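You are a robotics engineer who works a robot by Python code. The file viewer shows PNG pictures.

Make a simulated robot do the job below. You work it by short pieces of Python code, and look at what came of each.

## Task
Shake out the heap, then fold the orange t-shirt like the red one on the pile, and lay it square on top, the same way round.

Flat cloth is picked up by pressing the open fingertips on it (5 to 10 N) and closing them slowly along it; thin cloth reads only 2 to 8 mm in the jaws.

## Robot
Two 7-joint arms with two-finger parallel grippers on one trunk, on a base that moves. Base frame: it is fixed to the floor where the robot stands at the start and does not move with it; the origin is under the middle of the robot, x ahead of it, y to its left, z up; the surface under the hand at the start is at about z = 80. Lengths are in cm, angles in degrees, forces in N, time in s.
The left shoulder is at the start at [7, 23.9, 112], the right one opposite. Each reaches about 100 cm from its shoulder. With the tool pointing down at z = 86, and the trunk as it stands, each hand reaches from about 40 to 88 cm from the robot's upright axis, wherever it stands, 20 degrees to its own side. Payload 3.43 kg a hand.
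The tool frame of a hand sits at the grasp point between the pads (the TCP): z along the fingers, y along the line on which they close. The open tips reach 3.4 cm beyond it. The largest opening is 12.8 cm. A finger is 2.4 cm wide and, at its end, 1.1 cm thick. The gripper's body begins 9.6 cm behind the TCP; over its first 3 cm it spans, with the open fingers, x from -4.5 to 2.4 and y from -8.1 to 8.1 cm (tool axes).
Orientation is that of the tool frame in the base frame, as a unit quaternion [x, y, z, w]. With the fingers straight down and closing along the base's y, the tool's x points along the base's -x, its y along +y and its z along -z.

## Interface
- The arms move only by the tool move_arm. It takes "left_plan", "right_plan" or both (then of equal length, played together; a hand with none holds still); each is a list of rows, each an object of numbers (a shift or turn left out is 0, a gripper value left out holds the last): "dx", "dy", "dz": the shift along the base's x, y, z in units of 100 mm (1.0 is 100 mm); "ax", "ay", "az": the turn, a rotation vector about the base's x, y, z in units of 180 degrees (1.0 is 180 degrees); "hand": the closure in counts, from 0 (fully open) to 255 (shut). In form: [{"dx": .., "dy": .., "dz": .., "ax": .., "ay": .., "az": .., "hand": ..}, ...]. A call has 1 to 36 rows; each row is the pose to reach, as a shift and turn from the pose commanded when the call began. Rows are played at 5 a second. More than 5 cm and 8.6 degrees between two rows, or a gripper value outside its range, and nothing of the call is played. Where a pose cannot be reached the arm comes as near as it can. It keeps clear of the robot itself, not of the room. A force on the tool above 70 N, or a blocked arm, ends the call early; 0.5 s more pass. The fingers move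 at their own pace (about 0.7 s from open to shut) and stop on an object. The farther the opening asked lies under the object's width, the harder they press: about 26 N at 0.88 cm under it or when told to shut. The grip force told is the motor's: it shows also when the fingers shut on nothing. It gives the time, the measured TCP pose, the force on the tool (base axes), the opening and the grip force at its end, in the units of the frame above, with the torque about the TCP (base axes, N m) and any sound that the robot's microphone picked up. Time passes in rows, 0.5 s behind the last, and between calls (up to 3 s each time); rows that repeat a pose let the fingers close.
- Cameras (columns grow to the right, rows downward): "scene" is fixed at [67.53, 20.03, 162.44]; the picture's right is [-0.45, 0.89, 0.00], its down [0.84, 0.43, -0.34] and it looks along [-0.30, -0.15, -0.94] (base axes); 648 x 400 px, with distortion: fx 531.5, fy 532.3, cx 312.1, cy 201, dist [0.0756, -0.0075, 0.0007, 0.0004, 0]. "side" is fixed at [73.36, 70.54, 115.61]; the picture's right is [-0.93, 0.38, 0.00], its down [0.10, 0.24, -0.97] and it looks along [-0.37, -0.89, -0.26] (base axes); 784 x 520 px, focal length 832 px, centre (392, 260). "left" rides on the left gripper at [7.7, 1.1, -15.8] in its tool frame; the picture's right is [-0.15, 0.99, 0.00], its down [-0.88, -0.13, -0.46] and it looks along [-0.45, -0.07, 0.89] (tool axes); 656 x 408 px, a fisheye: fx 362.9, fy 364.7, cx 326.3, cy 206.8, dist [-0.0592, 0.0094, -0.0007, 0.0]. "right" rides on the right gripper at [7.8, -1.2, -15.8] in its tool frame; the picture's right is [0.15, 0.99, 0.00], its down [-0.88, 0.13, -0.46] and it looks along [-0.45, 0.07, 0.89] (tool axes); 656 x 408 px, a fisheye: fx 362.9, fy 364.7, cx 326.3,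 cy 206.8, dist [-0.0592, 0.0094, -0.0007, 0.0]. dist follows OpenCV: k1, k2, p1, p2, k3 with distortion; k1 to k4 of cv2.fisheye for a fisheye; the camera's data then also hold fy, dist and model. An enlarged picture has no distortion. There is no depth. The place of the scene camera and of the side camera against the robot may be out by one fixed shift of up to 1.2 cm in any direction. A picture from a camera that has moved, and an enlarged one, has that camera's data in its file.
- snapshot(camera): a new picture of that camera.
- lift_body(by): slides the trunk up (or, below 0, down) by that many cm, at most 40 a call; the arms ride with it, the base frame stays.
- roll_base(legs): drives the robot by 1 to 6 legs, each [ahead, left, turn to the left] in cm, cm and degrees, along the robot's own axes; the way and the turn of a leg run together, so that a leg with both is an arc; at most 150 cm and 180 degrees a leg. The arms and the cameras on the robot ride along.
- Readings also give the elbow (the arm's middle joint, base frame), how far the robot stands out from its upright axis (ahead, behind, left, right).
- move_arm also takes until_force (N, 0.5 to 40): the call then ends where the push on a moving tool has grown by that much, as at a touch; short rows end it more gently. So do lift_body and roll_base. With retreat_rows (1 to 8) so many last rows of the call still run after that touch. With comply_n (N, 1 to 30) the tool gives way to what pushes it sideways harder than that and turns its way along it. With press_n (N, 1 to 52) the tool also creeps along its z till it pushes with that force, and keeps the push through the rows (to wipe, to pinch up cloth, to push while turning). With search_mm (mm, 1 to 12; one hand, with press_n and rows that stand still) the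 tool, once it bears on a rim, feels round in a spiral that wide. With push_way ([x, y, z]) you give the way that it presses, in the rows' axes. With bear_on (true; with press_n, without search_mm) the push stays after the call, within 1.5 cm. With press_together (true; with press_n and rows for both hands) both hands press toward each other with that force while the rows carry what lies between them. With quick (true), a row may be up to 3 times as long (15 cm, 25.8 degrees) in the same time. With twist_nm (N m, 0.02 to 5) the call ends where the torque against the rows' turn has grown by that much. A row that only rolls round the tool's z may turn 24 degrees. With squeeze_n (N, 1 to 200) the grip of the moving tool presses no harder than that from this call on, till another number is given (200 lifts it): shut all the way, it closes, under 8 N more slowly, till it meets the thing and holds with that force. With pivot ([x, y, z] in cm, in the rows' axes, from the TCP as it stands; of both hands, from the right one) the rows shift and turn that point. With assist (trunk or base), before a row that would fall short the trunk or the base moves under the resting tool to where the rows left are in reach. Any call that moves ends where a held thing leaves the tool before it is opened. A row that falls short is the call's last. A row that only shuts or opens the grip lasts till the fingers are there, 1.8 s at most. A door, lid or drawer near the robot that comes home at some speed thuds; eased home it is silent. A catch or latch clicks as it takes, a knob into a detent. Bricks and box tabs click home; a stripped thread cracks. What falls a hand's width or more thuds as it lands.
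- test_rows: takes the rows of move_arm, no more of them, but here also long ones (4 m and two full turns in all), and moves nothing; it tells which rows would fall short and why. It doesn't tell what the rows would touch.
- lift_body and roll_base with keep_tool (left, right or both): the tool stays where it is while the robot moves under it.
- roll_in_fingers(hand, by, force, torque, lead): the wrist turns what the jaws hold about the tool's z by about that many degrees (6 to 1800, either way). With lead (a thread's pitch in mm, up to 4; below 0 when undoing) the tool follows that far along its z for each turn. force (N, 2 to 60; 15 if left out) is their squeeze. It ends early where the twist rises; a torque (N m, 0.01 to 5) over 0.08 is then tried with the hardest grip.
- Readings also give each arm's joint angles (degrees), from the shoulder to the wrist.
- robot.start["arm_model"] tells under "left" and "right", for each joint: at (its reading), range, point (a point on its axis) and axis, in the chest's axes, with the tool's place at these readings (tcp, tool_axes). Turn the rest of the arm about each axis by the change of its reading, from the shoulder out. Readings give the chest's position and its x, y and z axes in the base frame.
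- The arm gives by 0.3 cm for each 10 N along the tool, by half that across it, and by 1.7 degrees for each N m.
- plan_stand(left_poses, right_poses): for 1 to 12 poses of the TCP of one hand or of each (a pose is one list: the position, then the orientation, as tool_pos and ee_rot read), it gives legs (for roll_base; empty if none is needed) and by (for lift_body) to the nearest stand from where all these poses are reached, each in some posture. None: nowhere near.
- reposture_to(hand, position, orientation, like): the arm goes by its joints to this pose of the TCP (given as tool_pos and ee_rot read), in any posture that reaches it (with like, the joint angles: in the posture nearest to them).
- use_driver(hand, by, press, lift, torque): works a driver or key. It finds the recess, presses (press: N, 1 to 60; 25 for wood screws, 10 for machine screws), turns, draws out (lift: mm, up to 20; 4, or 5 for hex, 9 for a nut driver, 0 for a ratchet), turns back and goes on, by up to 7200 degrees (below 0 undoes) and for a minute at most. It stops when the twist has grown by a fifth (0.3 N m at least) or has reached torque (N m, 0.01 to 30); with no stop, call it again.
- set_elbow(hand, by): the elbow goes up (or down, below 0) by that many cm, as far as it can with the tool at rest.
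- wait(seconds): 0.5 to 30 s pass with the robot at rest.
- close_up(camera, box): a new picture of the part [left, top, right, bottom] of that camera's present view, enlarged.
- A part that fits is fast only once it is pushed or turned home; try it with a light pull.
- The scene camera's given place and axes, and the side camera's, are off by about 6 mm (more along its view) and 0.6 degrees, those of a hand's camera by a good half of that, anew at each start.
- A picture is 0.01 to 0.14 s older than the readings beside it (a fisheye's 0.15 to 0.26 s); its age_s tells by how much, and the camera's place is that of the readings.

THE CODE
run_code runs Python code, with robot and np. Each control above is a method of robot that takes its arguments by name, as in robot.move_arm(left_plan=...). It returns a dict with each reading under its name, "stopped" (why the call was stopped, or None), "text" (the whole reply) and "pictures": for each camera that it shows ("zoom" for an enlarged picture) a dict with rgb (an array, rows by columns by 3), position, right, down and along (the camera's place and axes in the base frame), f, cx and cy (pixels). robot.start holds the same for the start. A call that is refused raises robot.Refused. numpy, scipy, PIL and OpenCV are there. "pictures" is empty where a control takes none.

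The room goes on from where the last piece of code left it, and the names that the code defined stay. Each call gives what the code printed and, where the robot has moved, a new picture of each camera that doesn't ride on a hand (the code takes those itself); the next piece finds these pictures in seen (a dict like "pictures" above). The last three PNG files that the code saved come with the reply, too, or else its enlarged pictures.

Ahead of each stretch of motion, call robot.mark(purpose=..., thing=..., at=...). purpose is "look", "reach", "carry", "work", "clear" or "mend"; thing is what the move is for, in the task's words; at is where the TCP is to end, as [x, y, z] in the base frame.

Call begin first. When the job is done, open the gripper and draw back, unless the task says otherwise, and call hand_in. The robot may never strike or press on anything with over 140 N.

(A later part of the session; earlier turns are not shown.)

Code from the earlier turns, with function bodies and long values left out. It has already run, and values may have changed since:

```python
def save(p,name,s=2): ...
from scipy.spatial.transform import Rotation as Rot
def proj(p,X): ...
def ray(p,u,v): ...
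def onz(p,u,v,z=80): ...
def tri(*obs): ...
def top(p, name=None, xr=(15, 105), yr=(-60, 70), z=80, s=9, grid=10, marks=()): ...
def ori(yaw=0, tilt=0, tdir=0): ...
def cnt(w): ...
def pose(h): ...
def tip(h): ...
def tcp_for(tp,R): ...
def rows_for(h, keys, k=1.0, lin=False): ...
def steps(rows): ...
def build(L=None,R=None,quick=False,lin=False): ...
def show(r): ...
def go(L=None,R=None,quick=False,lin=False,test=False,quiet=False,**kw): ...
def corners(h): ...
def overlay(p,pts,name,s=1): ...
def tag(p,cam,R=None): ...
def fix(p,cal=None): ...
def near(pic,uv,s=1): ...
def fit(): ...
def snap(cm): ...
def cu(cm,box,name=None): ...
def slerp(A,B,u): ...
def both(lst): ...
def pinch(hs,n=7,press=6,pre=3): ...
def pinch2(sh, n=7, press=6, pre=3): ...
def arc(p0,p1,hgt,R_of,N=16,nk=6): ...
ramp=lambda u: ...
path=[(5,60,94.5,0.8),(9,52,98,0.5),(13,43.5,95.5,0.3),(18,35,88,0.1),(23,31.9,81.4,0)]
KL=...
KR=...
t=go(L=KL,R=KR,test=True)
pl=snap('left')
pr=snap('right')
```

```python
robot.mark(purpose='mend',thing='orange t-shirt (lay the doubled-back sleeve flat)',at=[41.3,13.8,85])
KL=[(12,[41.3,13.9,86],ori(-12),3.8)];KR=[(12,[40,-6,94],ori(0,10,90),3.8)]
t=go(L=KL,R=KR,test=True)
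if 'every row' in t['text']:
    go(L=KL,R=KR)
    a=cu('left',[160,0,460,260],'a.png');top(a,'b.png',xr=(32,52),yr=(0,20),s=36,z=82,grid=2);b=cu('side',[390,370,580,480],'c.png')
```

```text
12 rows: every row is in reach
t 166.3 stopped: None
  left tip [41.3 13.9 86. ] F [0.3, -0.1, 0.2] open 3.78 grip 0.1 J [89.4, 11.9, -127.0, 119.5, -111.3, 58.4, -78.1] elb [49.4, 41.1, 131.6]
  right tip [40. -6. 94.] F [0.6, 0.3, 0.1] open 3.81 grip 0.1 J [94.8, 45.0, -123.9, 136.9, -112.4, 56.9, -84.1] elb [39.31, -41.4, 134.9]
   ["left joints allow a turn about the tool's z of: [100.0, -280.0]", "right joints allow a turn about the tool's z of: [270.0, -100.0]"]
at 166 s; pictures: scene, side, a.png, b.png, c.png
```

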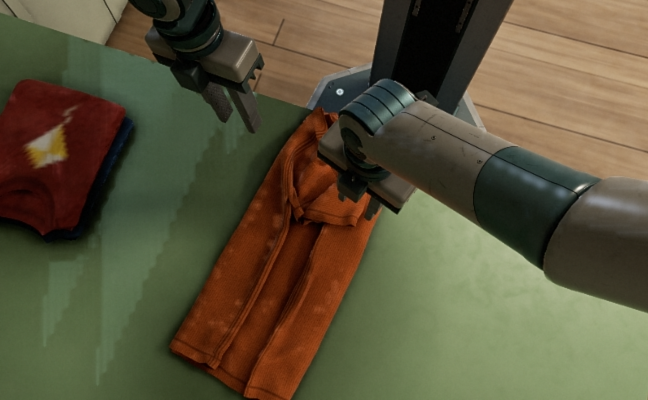

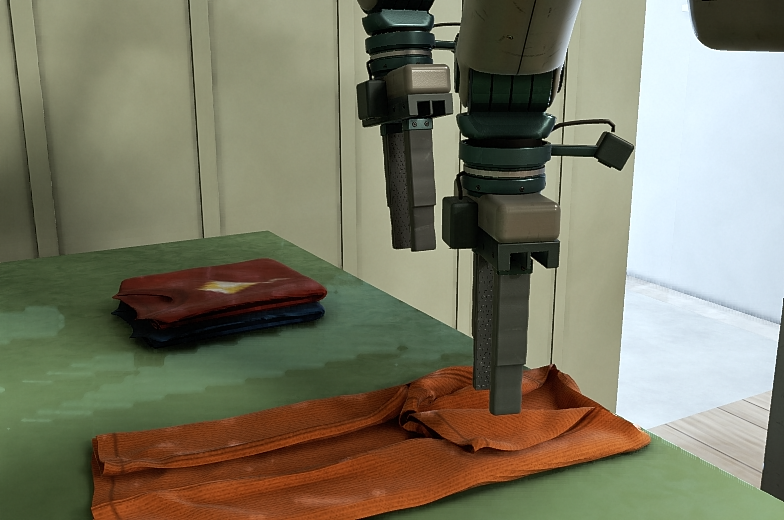

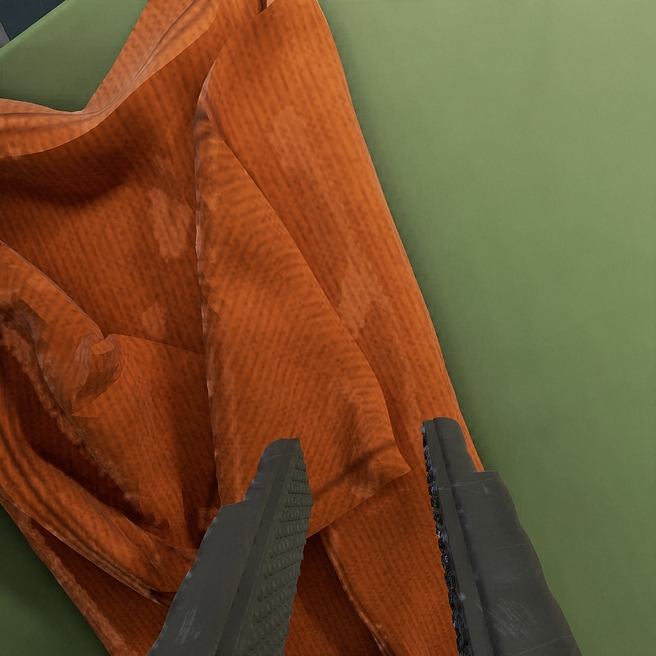

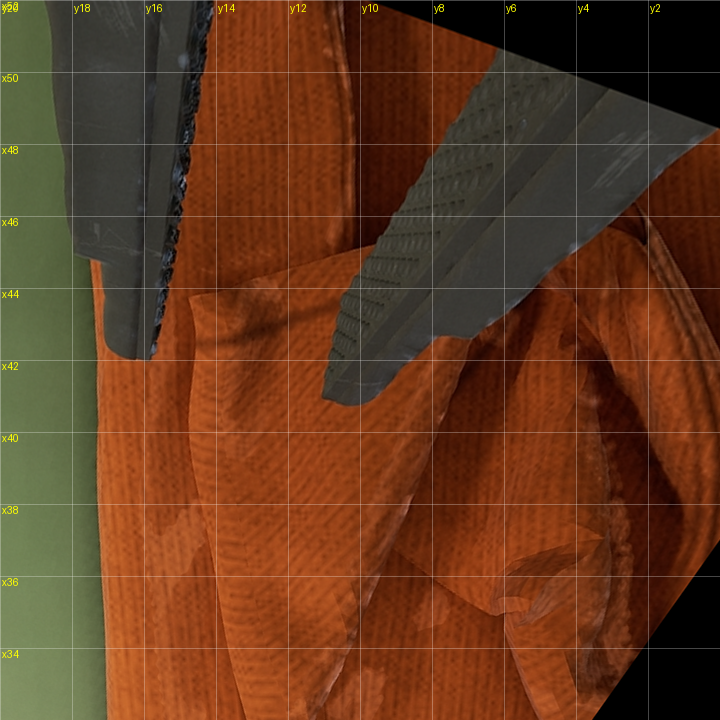

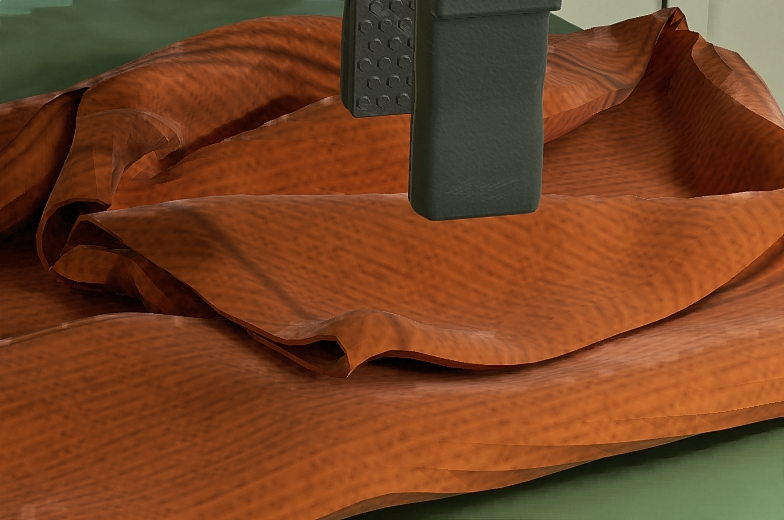

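```python
print('corner',tri((a,410,470),(b,347,378)))
for u,v in[(400,352),(350,312),(480,366),(450,385),(450,440)]:
    o,dd=ray(b,u,v);print((u,v),[(o+dd*(y-o[1])/dd[1]).round(2) for y in(14.6,16,17.2)])
```

```text
corner (array([43.73, 14.77, 81.93]), [0.08, 0.08])
(400, 352) [array([42.36, 14.6 , 82.11]), array([43.15, 16.  , 82.95]), array([43.83, 17.2 , 83.66])]
(350, 312) [array([43.52, 14.6 , 83.21]), array([44.28, 16.  , 84.02]), array([44.94, 17.2 , 84.72])]
(480, 366) [array([40.5 , 14.6 , 81.42]), array([41.34, 16.  , 82.28]), array([42.05, 17.2 , 83.01])]
(450, 385) [array([41.18, 14.6 , 81.14]), array([42., 16., 82.]), array([42.7 , 17.2 , 82.74])]
(450, 440) [array([41.13, 14.6 , 79.89]), array([41.96, 16.  , 80.78]), array([42.66, 17.2 , 81.55])]
at 166 s; pictures: none, as the robot has not moved
```

```python
go(L=[(5,[41.9,13.8,81.35],None,None),(6,None,None,None),(13,[41.9-0.33,13.8-1.55,81.35],None,0),(16,None,None,0)],lin=True)
a=cu('left',[200,60,460,280],'a.png');b=cu('side',[390,370,580,480],'c.png')
```

```text
t 169.6 stopped: None
  left tip [41.5 12.2 81.4] F [0.4, 0.8, 0.2] open 0.24 grip 26.3 J [84.1, 9.3, -128.0, 113.3, -114.0, 57.5, -78.7] elb [49.3, 39.2, 127.6]
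  right tip [40.  -6.  93.9] F [0.7, 0.4, 0.1] open 3.81 grip 0.0 J [94.8, 45.0, -123.9, 136.9, -112.4, 56.9, -84.2] elb [39.31, -41.4, 134.9]
   ["left joints allow a turn about the tool's z of: [100.0, -290.0]"]
at 170 s; pictures: scene, side, a.png, c.png
```

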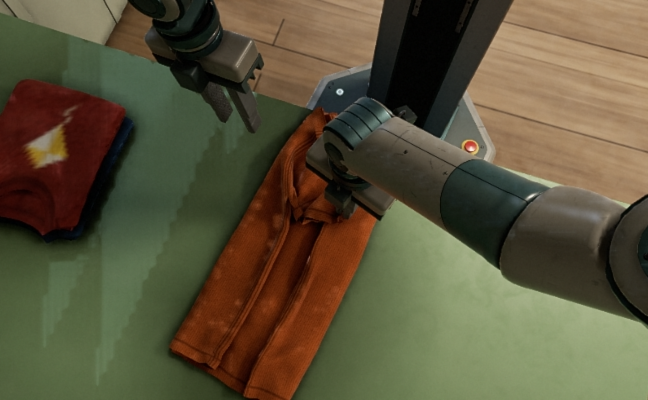

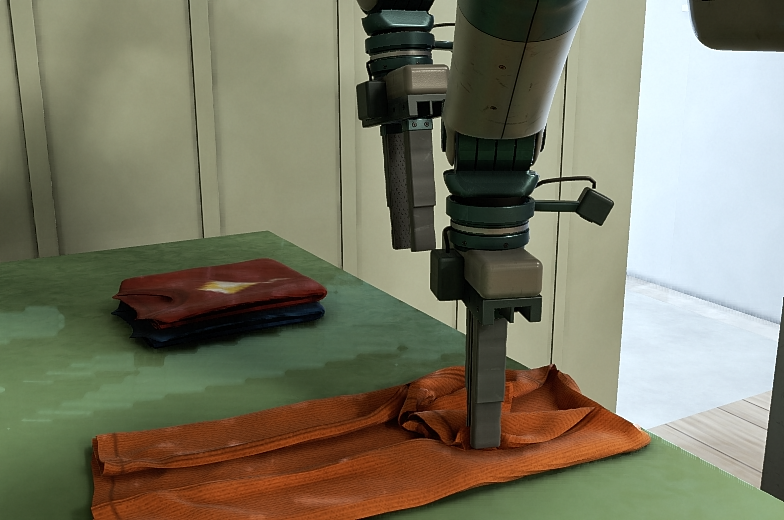

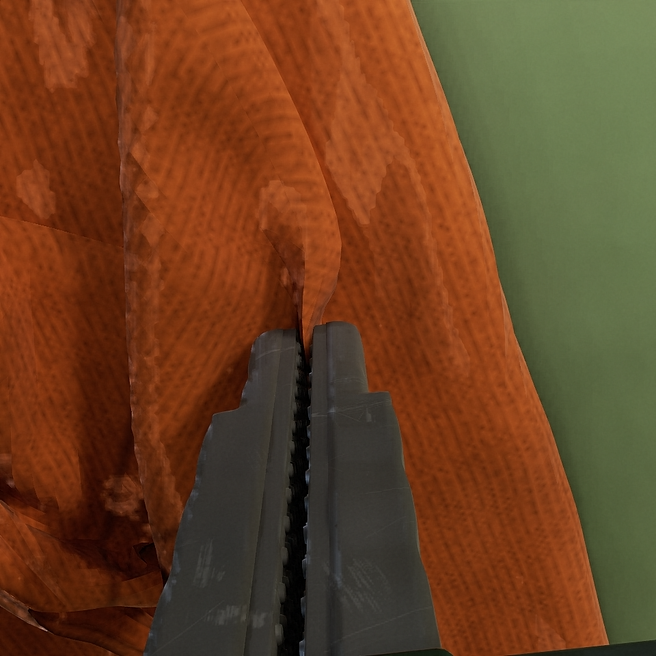

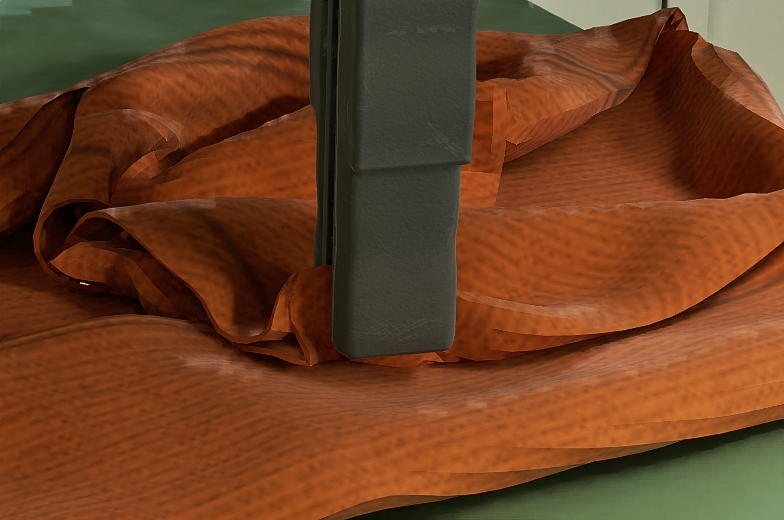

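```python
go(L=[(4,[41,12.5,86.5],None,None),(10,[39.3,17.5,92],ori(-5,32,-90),None)])
a=cu('right',[250,0,600,260],'a.png');b=cu('side',[360,310,650,500],'b.png');c=cu('scene',[250,100,420,250],'c.png')
```

```text
t 172.1 stopped: None
  left tip [39.4 17.6 92. ] F [2.3, 0.2, -0.6] open 0.24 grip 25.9 J [86.0, 43.5, -123.4, 133.6, -125.6, 35.5, -83.7] elb [39.8, 62.3, 129.7]
  right tip [40.  -6.  93.9] F [0.4, 0.4, 0.2] open 3.81 grip 0.1 J [95.0, 45.0, -123.9, 136.9, -112.1, 56.9, -84.3] elb [39.2, -41.5, 134.9]
   ["left joints allow a turn about the tool's z of: [120.0, -280.0]"]
at 172 s; pictures: scene, side, a.png, b.png, c.png
```

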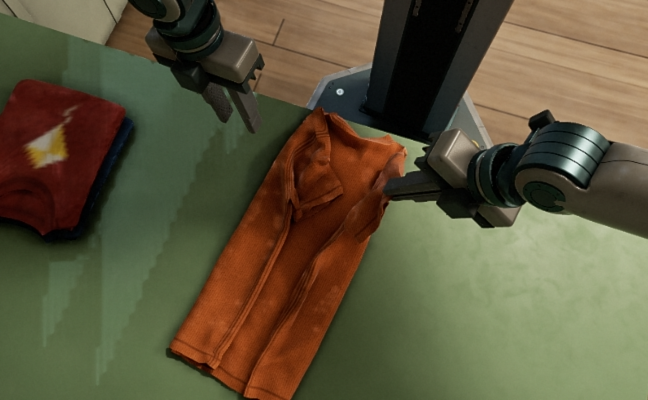

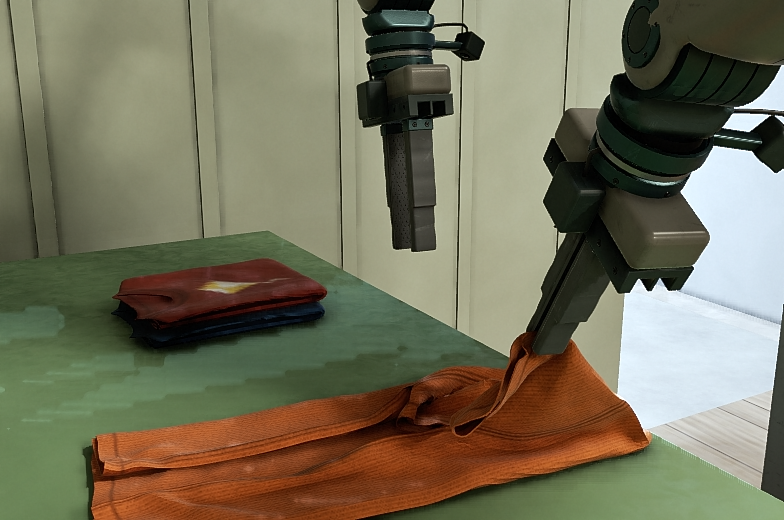

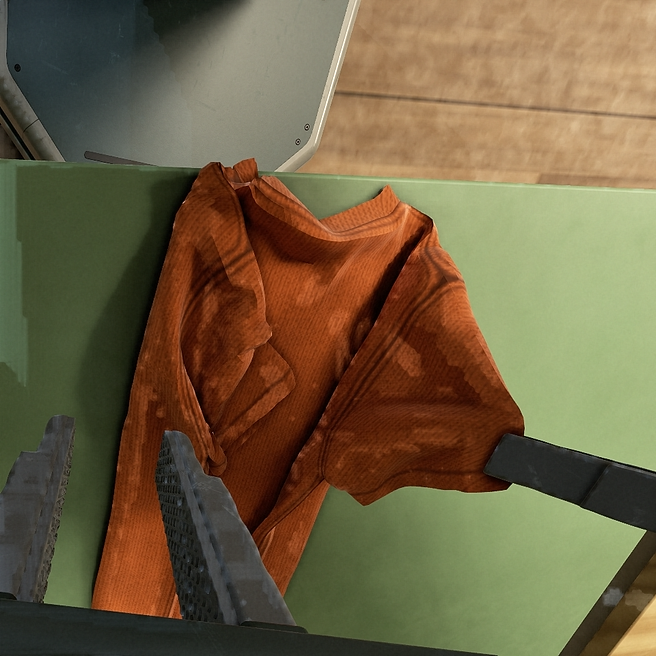

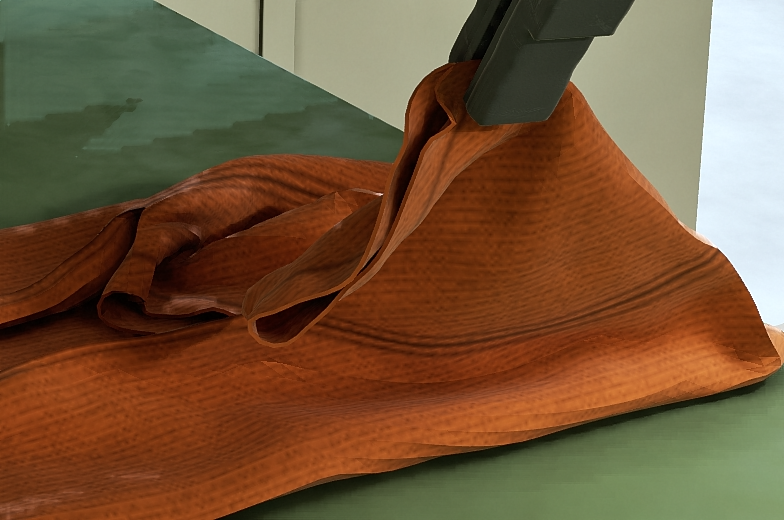

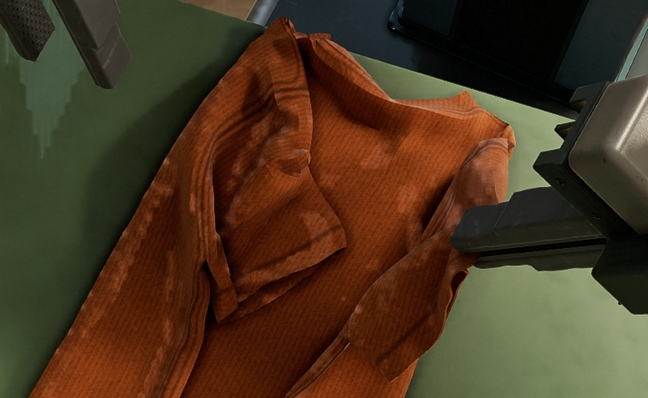

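```python
d=cu('right',[330,90,440,200],'b.png');e_=cu('side',[385,365,505,440],'c.png');f_=cu('scene',[275,140,360,225])
top(f_,'a.png',xr=(28,50),yr=(-4,16),s=34,z=81.3,grid=2)
```

```text
at 172 s; pictures: b.png, c.png, a.png
```

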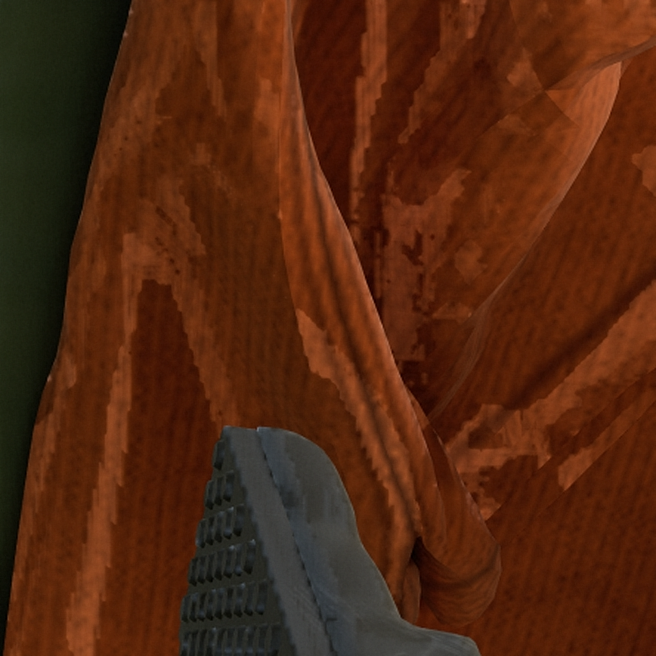

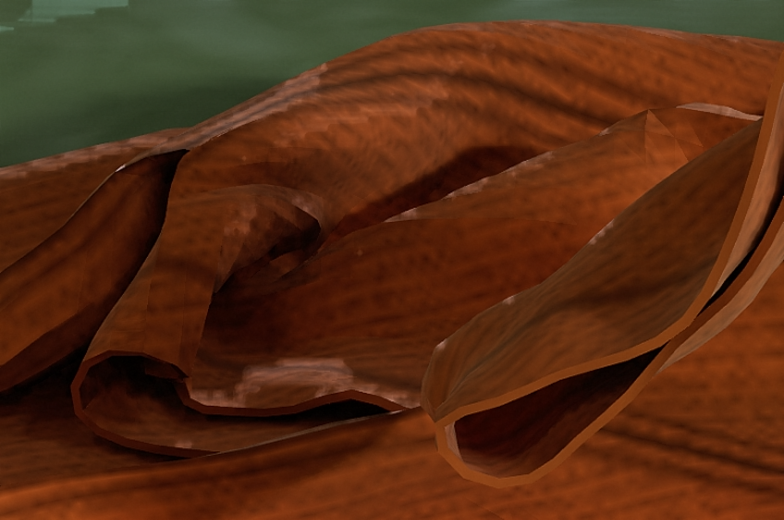

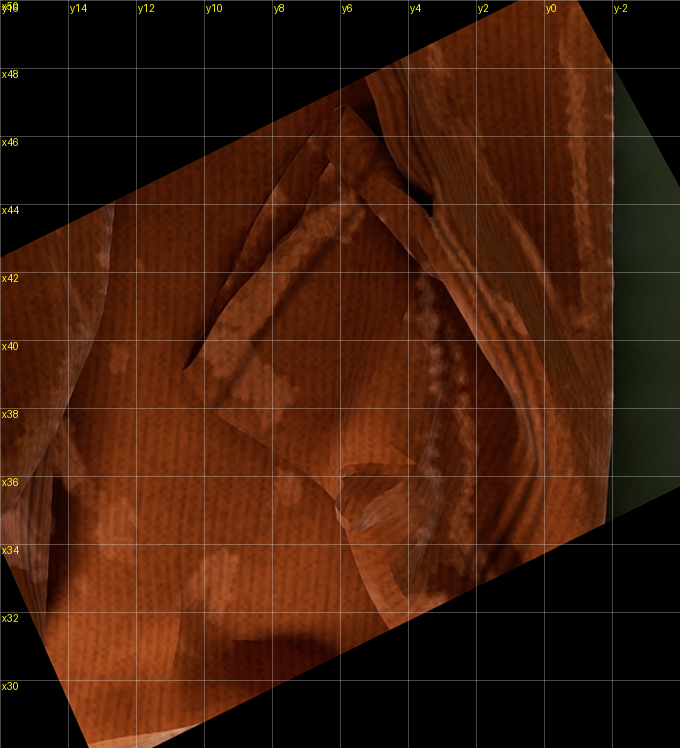

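```python
robot.mark(purpose='mend',thing='orange t-shirt (draw the bunched sleeve flat)',at=[39,9,85])
Rc=ori(-33)
K=[(7,[41.6,7.5,86.5],Rc,3.8),(12,[41.7,8.2,80.8],Rc,3.8)]
t=go(R=K,test=True)
if 'every row' in t['text']:
    go(R=K)
    go(R=[(1,None,None,None),(8,[41.7-0.85,8.2-1.3,80.8],None,0),(11,None,None,0)],lin=True)
    a=cu('right',[200,60,460,280],'a.png')
```

```text
12 rows: every row is in reach
t 175.0 stopped: None
  left tip [39.4 17.7 92. ] F [1.7, 0.5, -0.5] open 0.24 grip 26.1 J [86.0, 43.4, -123.4, 133.6, -125.7, 35.7, -83.6] elb [39.8, 62.3, 129.8]
  right tip [41.7  8.3 80.8] F [0.1, -0.1, 0.5] open 3.81 grip 0.2 J [76.0, 15.6, -118.3, 113.6, -117.2, 67.8, -40.2] elb [47.4, -21.8, 122.2]
   ["right joints allow a turn about the tool's z of: [250.0, -150.0]"]
t 177.9 stopped: None
  left tip [39.4 17.7 92. ] F [2.1, 0.4, -0.6] open 0.24 grip 26.4 J [86.0, 43.4, -123.4, 133.6, -125.7, 35.7, -83.6] elb [39.8, 62.3, 129.8]
  right tip [40.8  6.9 80.8] F [0.6, 0.6, 1.2] open 0.24 grip 25.9 J [75.9, 17.3, -118.8, 115.8, -118.3, 68.0, -39.5] elb [47.1, -23.1, 122.1]
   ["right joints allow a turn about the tool's z of: [250.0, -150.0]"]
at 178 s; pictures: scene, side, a.png
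```

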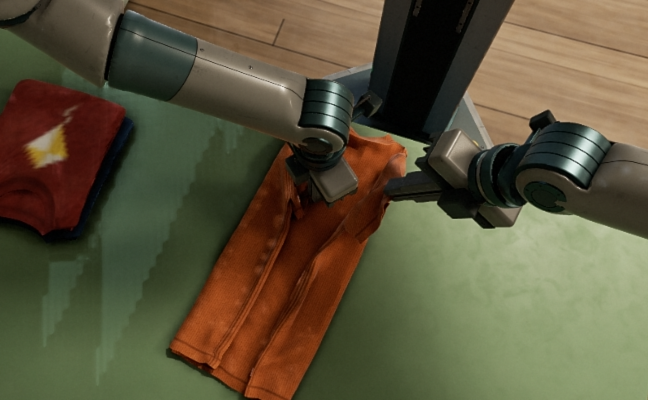

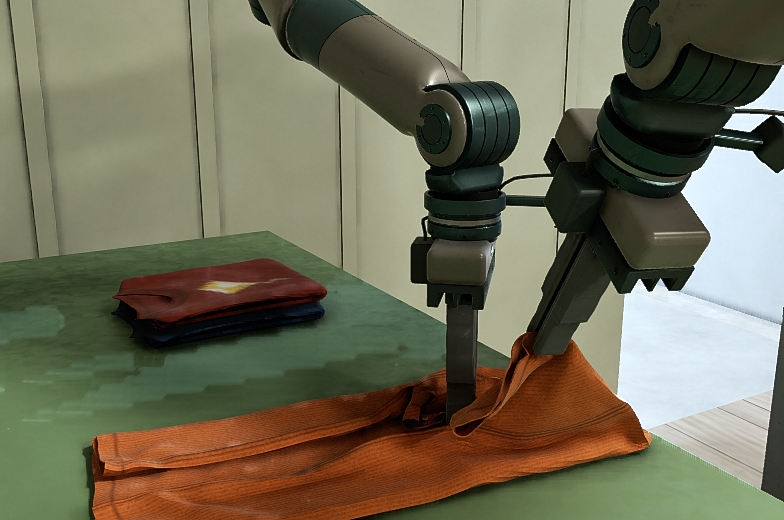

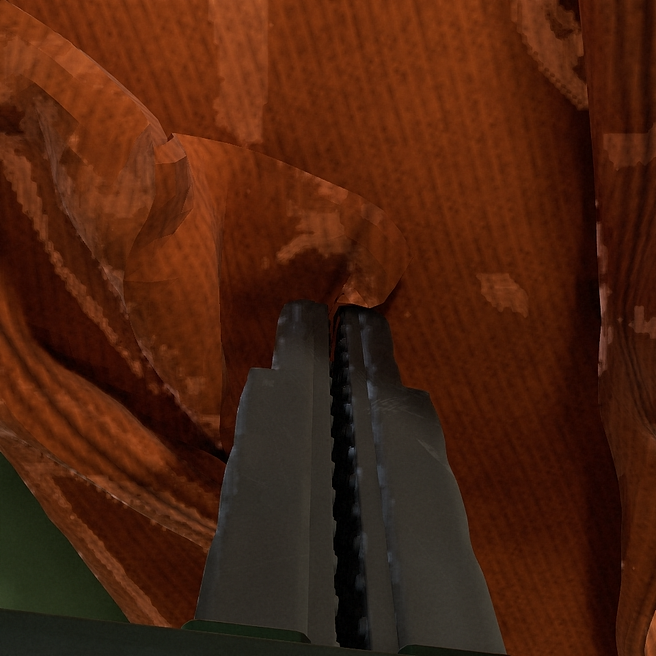

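```python
K=[(4,[40,8.2,83.5],ori(-30,10,90),None),(9,[39.2,10.2,82.0],ori(-25,20,90),None)]
t=go(R=K,test=True)
if 'every row' in t['text']:
    go(R=K)
    a=cu('right',[140,0,480,300],'a.png');b=cu('side',[360,310,650,500],'b.png');c=cu('left',[140,0,480,300],'c.png')
```

```text
9 rows: every row is in reach
t 180.2 stopped: None
  left tip [39.4 17.6 92. ] F [2.0, 0.3, -0.8] open 0.24 grip 26.1 J [85.9, 43.4, -123.4, 133.6, -125.7, 35.6, -83.6] elb [39.8, 62.3, 129.8]
  right tip [39.2 10.1 82. ] F [0.7, -0.4, 0.1] open 0.24 grip 26.0 J [72.0, 27.1, -117.3, 122.2, -131.5, 51.8, -46.1] elb [44.1, -30.0, 120.3]
   ["right joints allow a turn about the tool's z of: [290.0, -160.0]"]
at 180 s; pictures: scene, side, a.png, b.png, c.png
```

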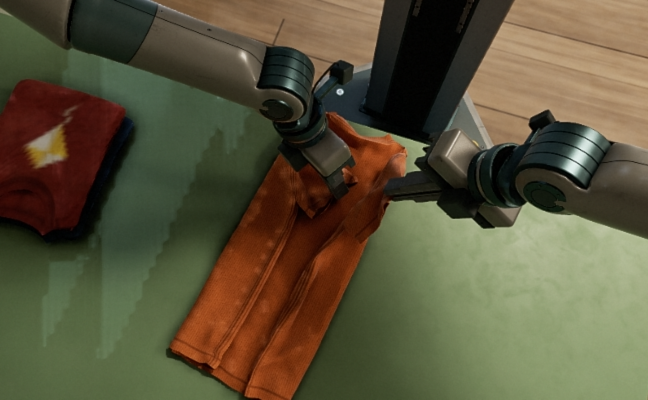

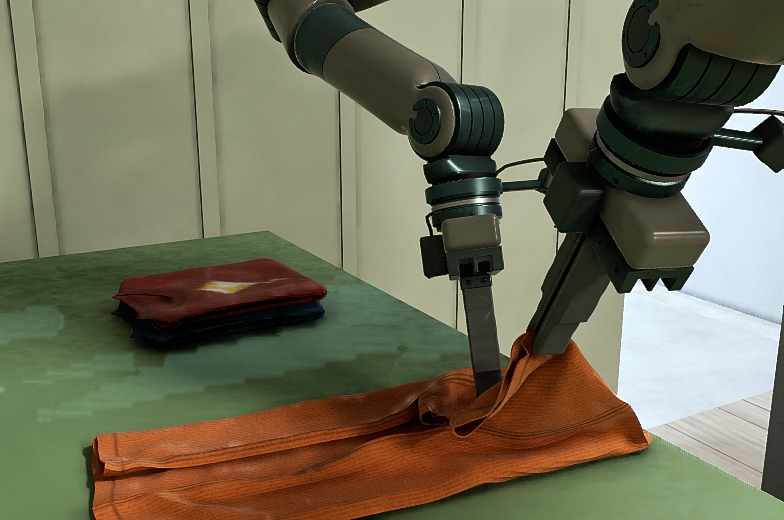

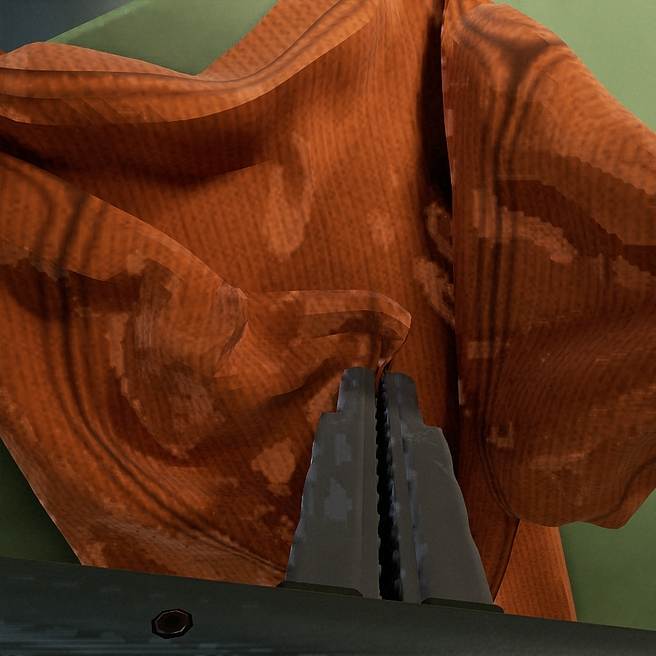

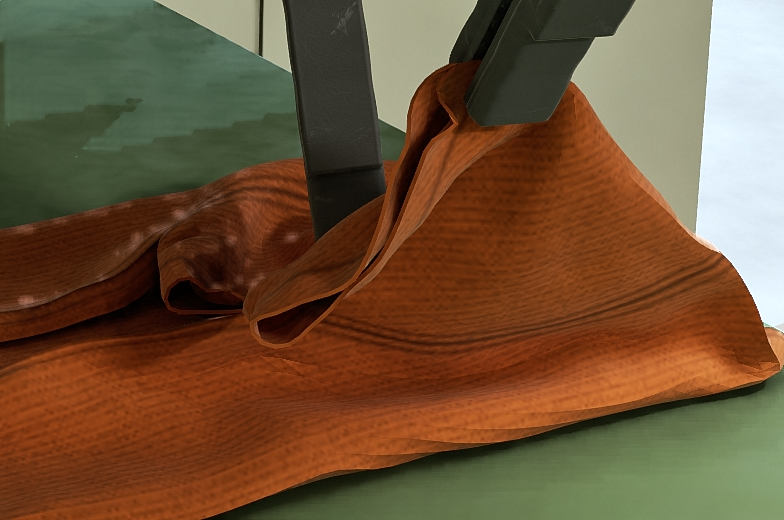

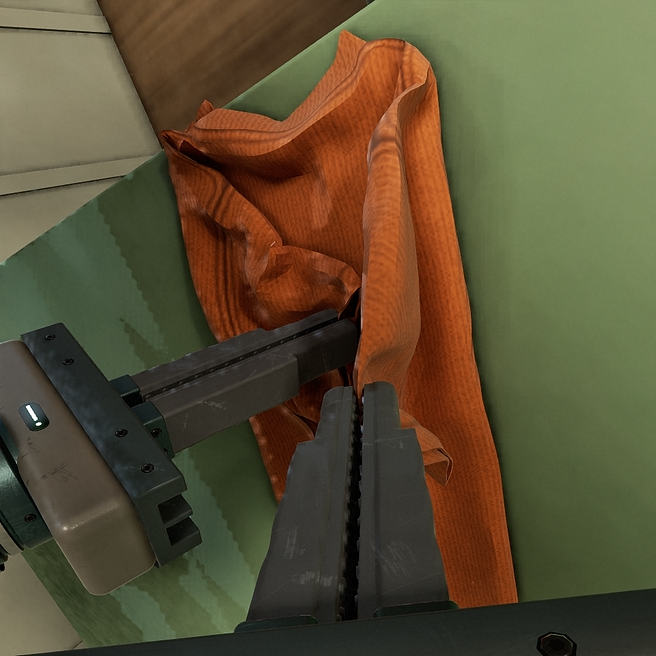

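```python
KR=[(4,[39.7,11.5,81.4],None,None),(7,[40.1,12.4,81.3],None,2.2),(9,[40.4,13.2,81.8],None,2.4),(13,[41,9,88],None,3),(22,[56,-6,93],ori(-60,14,90),4.4)]
KL=[(4,[39.3,19.5,92.2],None,None),(22,None,None,None)]
t=go(L=KL,R=KR,test=True)
if 'every row' in t['text']:
    go(L=KL,R=KR)
    top(snap('scene'),'a.png',xr=(22,60),yr=(-10,28),s=22,z=81.5,grid=2);b=cu('side',[360,310,650,500],'b.png');c=cu('left',[140,0,480,300],'c.png')
```

```text
22 rows: every row is in reach
t 185.8 stopped: None
  left tip [39.3 19.5 92.2] F [2.3, 0.0, -0.9] open 0.24 grip 26.5 J [88.0, 45.8, -126.0, 134.1, -124.5, 33.7, -86.2] elb [38.7, 63.7, 130.9]
  right tip [56. -6. 93.] F [0.2, -0.2, 0.0] open 4.41 grip 0.1 J [89.9, 42.6, -113.3, 108.1, -91.1, 55.0, -56.4] elb [40.6, -39.9, 132.5]
   ["left joints allow a turn about the tool's z of: [110.0, -280.0]", "right joints allow a turn about the tool's z of: [230.0, -110.0]"]
at 186 s; pictures: scene, side, a.png, b.png, c.png
```

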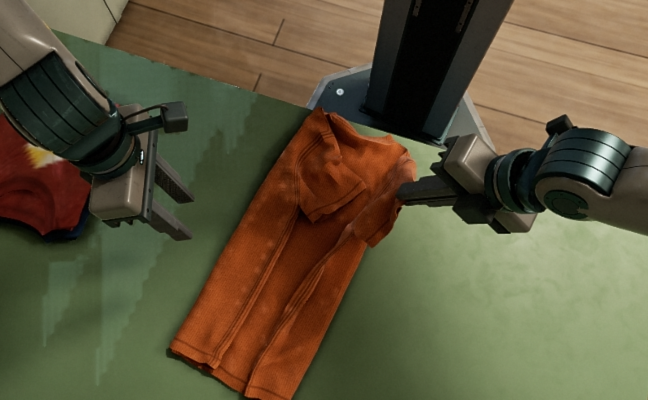

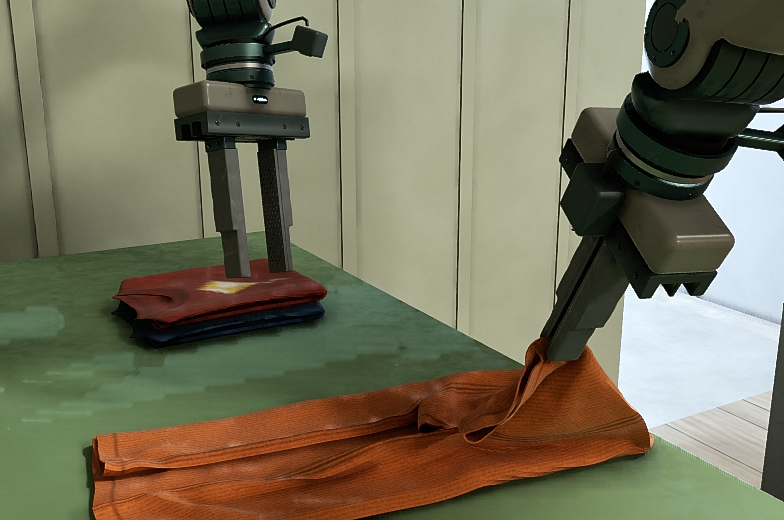

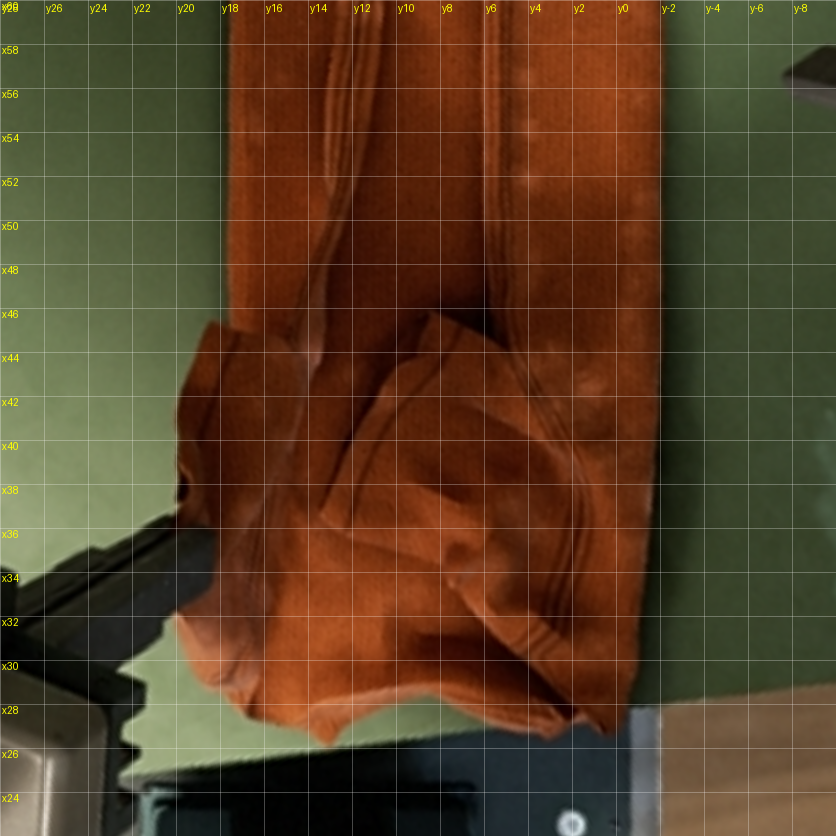

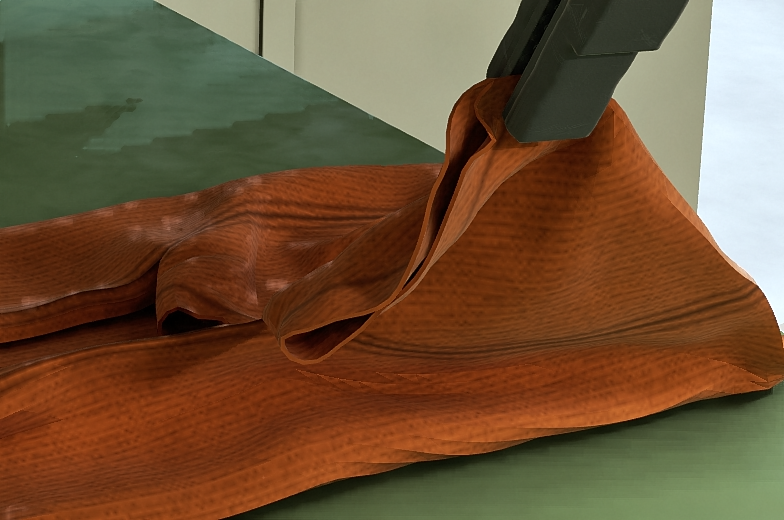

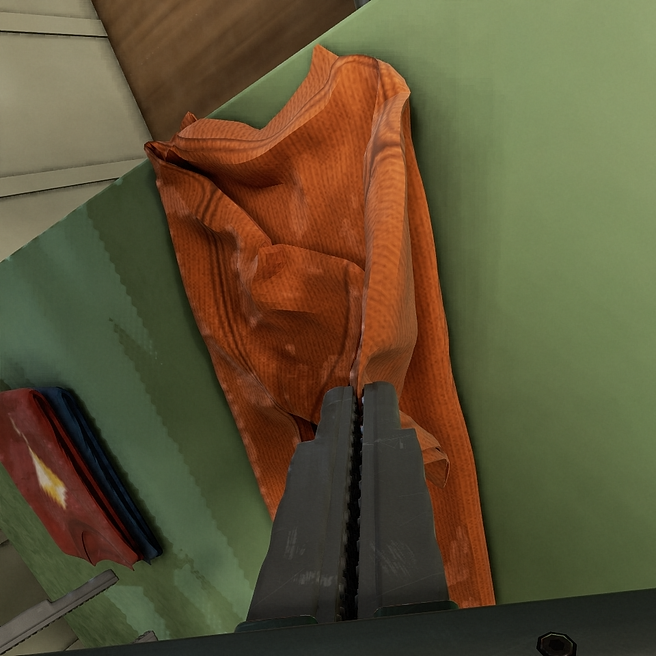

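```python
robot.mark(purpose='mend',thing='orange t-shirt (lay the left sleeve across)',at=[37.8,4.5,86])
KL=[(4,[39,13,91],ori(-15,12,-90),None),(8,[38.3,7.5,87],ori(-24,4,90),None),(12,[37.9,5.0,82.9],ori(-30,14,90),None),(15,[37.4,4.0,82.8],None,2.4),(18,[36.6,2.3,83.0],ori(-30,8,90),2.6),(22,[38,4,89],ori(-20,0,90),3.5),(34,[58,21,93],ori(55,14,-90),4.4)]
t=go(L=KL,test=True)
if 'every row' in t['text']:
    go(L=KL)
    top(snap('scene'),'a.png',xr=(22,78),yr=(-14,32),s=17,z=81.5,grid=2);b=cu('side',[360,310,650,500],'b.png');c=cu('scene',[250,100,420,250],'c.png')
```

```text
34 rows: every row is in reach
t 193.1 stopped: None
  left tip [58.  20.9 93. ] F [0.9, 0.4, -0.4] open 4.44 grip 0.1 J [86.5, 34.4, -108.0, 103.7, -93.2, 58.0, -55.9] elb [44.0, 56.4, 130.7]
  right tip [56. -6. 93.] F [0.3, -0.3, 0.0] open 4.41 grip 0.0 J [90.5, 42.4, -114.3, 108.2, -90.9, 54.3, -56.2] elb [40.7, -39.8, 132.9]
   ["left joints allow a turn about the tool's z of: [110.0, -230.0]"]
at 193 s; pictures: scene, side, a.png, b.png, c.png
```

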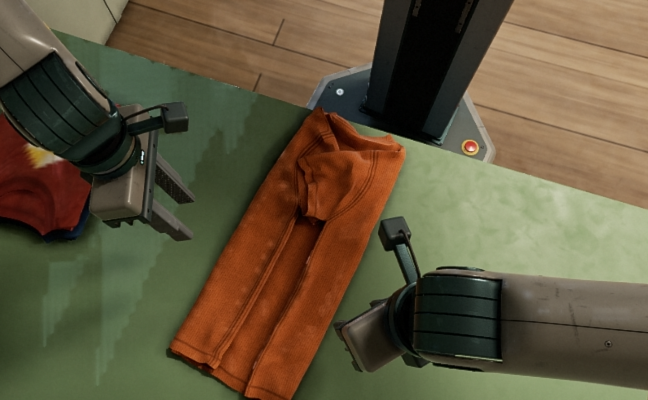

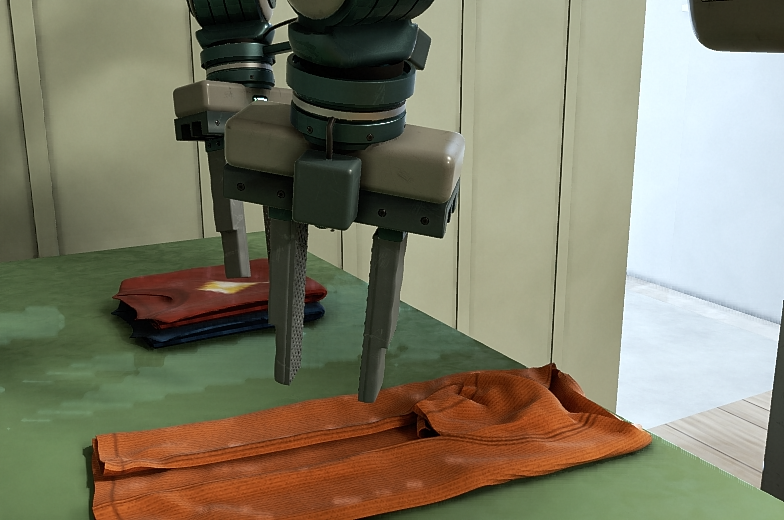

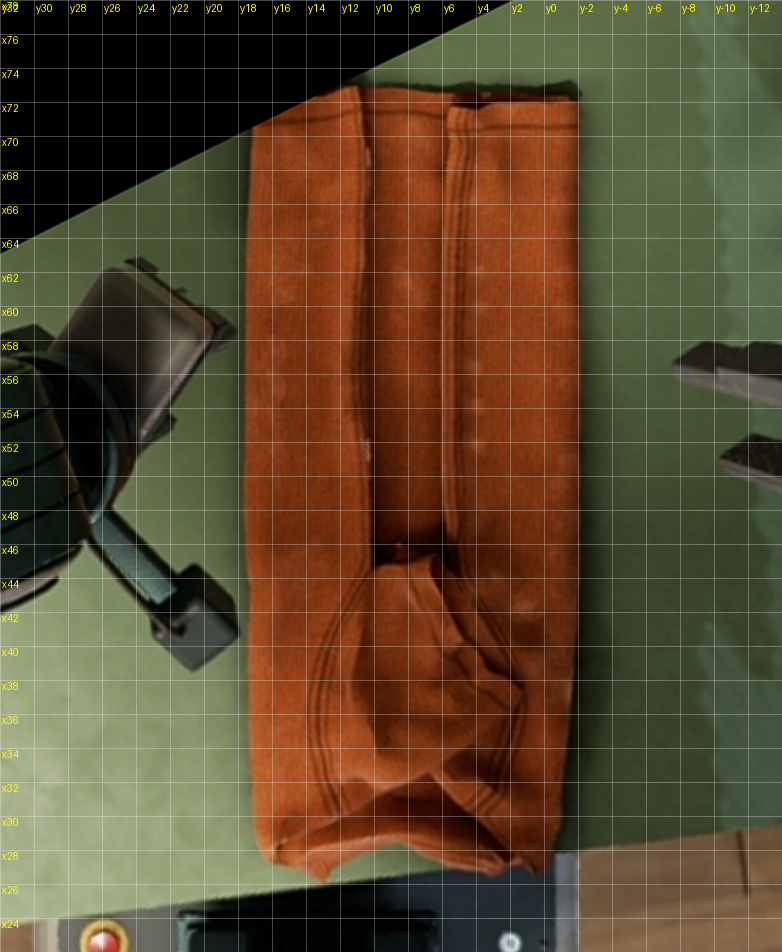

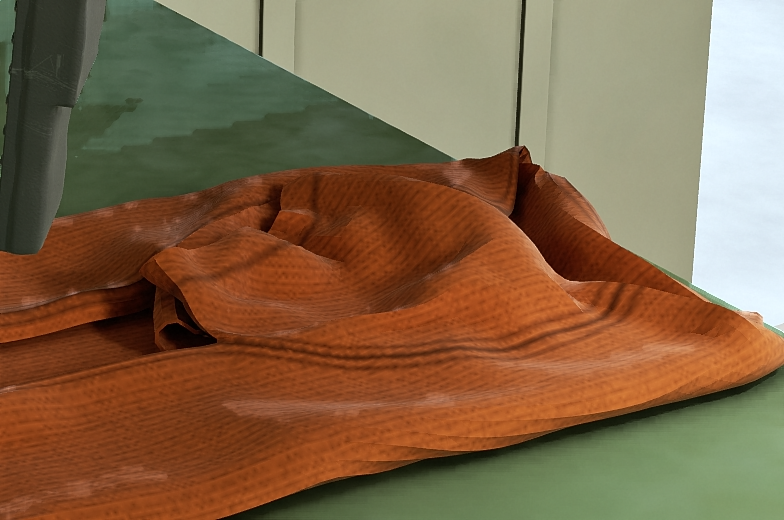

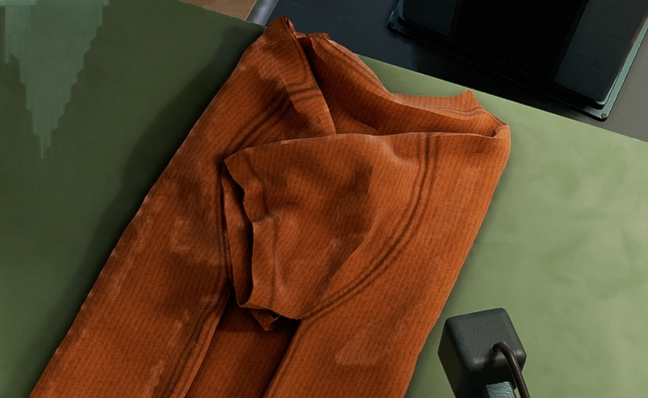

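```python
def ori2(yaw,side,fwd): # lean sideways (fingers toward -y for side>0) and forward (fingers toward +x for fwd>0)
    return Rot.from_euler('y',-fwd,degrees=True)*ori(yaw,side,-90)
RL=ori2(90,12,-5);RR=ori2(-90,-12,-5)
KL=[(9,[71.8,15.1,84.5],RL,4)];KR=[(9,[71.6,0.2,84.5],RR,4)]
t=go(L=KL+[(13,[71.8,15.1,80.4],None,None)],R=KR+[(13,[71.6,0.2,80.4],None,None)],test=True)
if 'every row' in t['text']:
    robot.mark(purpose='reach',thing='orange t-shirt (hem corners)',at=[72,15.8,83.6])
    go(L=KL,R=KR)
    a=cu('left',[180,0,480,280]);b=cu('right',[180,0,480,280])
    top(a,'a.png',xr=(62,80),yr=(5,23),s=36,z=80.8,grid=2);top(b,'b.png',xr=(62,80),yr=(-8,10),s=36,z=80.8,grid=2)
```

```text
13 rows: every row is in reach
t 195.5 stopped: None
  left tip [71.8 15.1 84.5] F [0.9, 0.0, -0.2] open 4.17 grip 0.1 J [76.1, 11.1, -102.7, 52.1, -78.0, 65.3, -51.8] elb [48.2, 40.0, 123.0]
  right tip [71.6  0.2 84.4] F [0.2, 0.0, 0.0] open 4.09 grip 0.1 J [78.4, 17.2, -107.6, 56.1, -73.8, 63.2, -55.6] elb [47.8, -22.7, 124.5]
   ["left joints allow a turn about the tool's z of: [120.0, -230.0]", "right joints allow a turn about the tool's z of: [240.0, -110.0]"]
at 195 s; pictures: scene, side, a.png, b.png
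```

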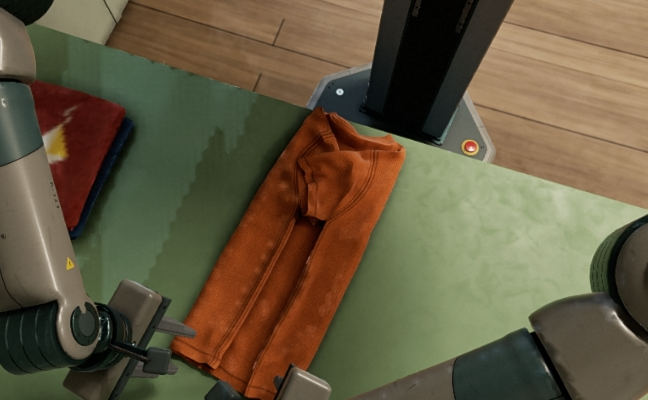

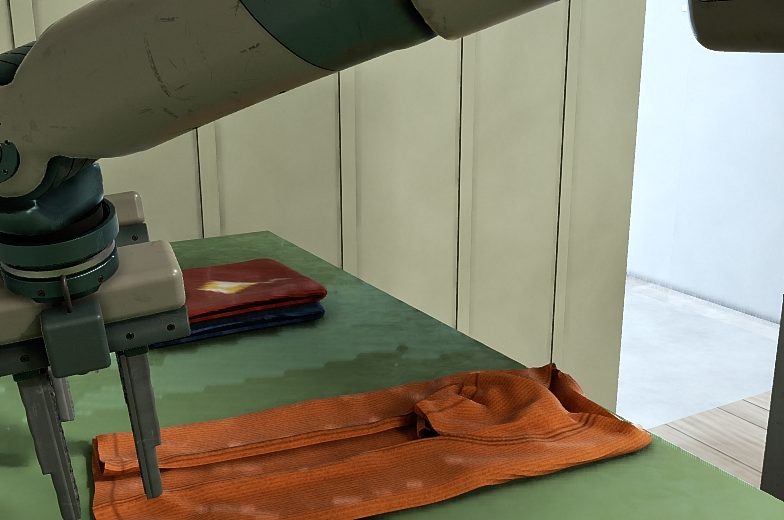

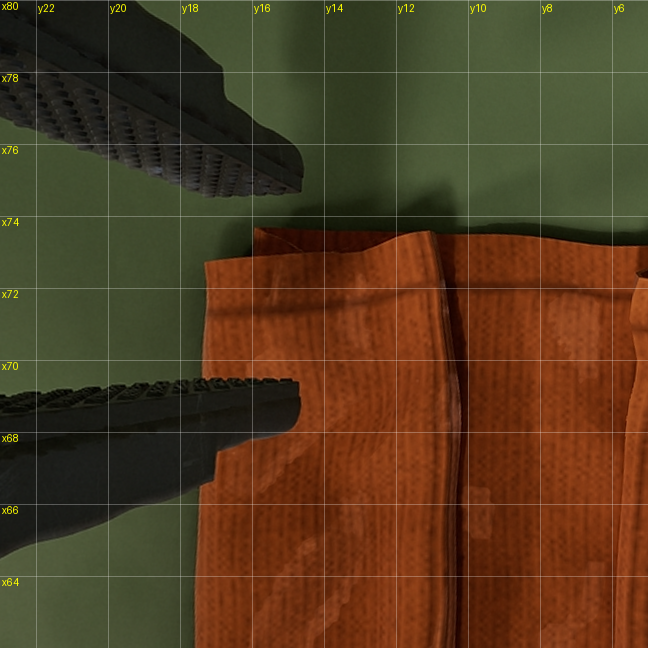

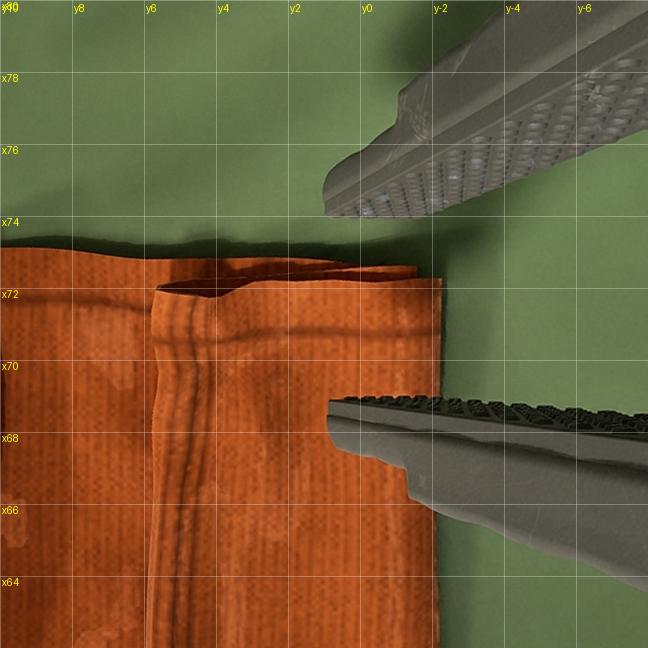

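```python
go(L=[(4,[72.3,15.1,81.0],None,None)],R=[(4,[71.7,0.2,81.0],None,None)],quiet=True)
pinch2({'right':np.array([-1.5,0]),'left':np.array([-1.5,0])},n=8,press=7)
a=cu('left',[200,60,460,280],'a.png');b=cu('right',[200,60,460,280],'b.png')
```

```text
t 200.5 stopped: None
  left tip [70.8 14.9 80.5] F [3.5, -0.2, 7.2] open 0.7 grip 3.8 J [72.8, 10.0, -103.3, 50.0, -79.6, 62.3, -52.7] elb [47.6, 39.1, 120.6]
  right tip [70.2  0.4 80.5] F [2.6, 0.0, 6.1] open 0.53 grip 4.9 J [75.1, 17.0, -108.1, 55.9, -75.6, 59.8, -55.0] elb [47.2, -22.6, 122.1]
   ["left joints allow a turn about the tool's z of: [110.0, -230.0]", "right joints allow a turn about the tool's z of: [240.0, -110.0]"]
at 201 s; pictures: scene, side, a.png, b.png
```

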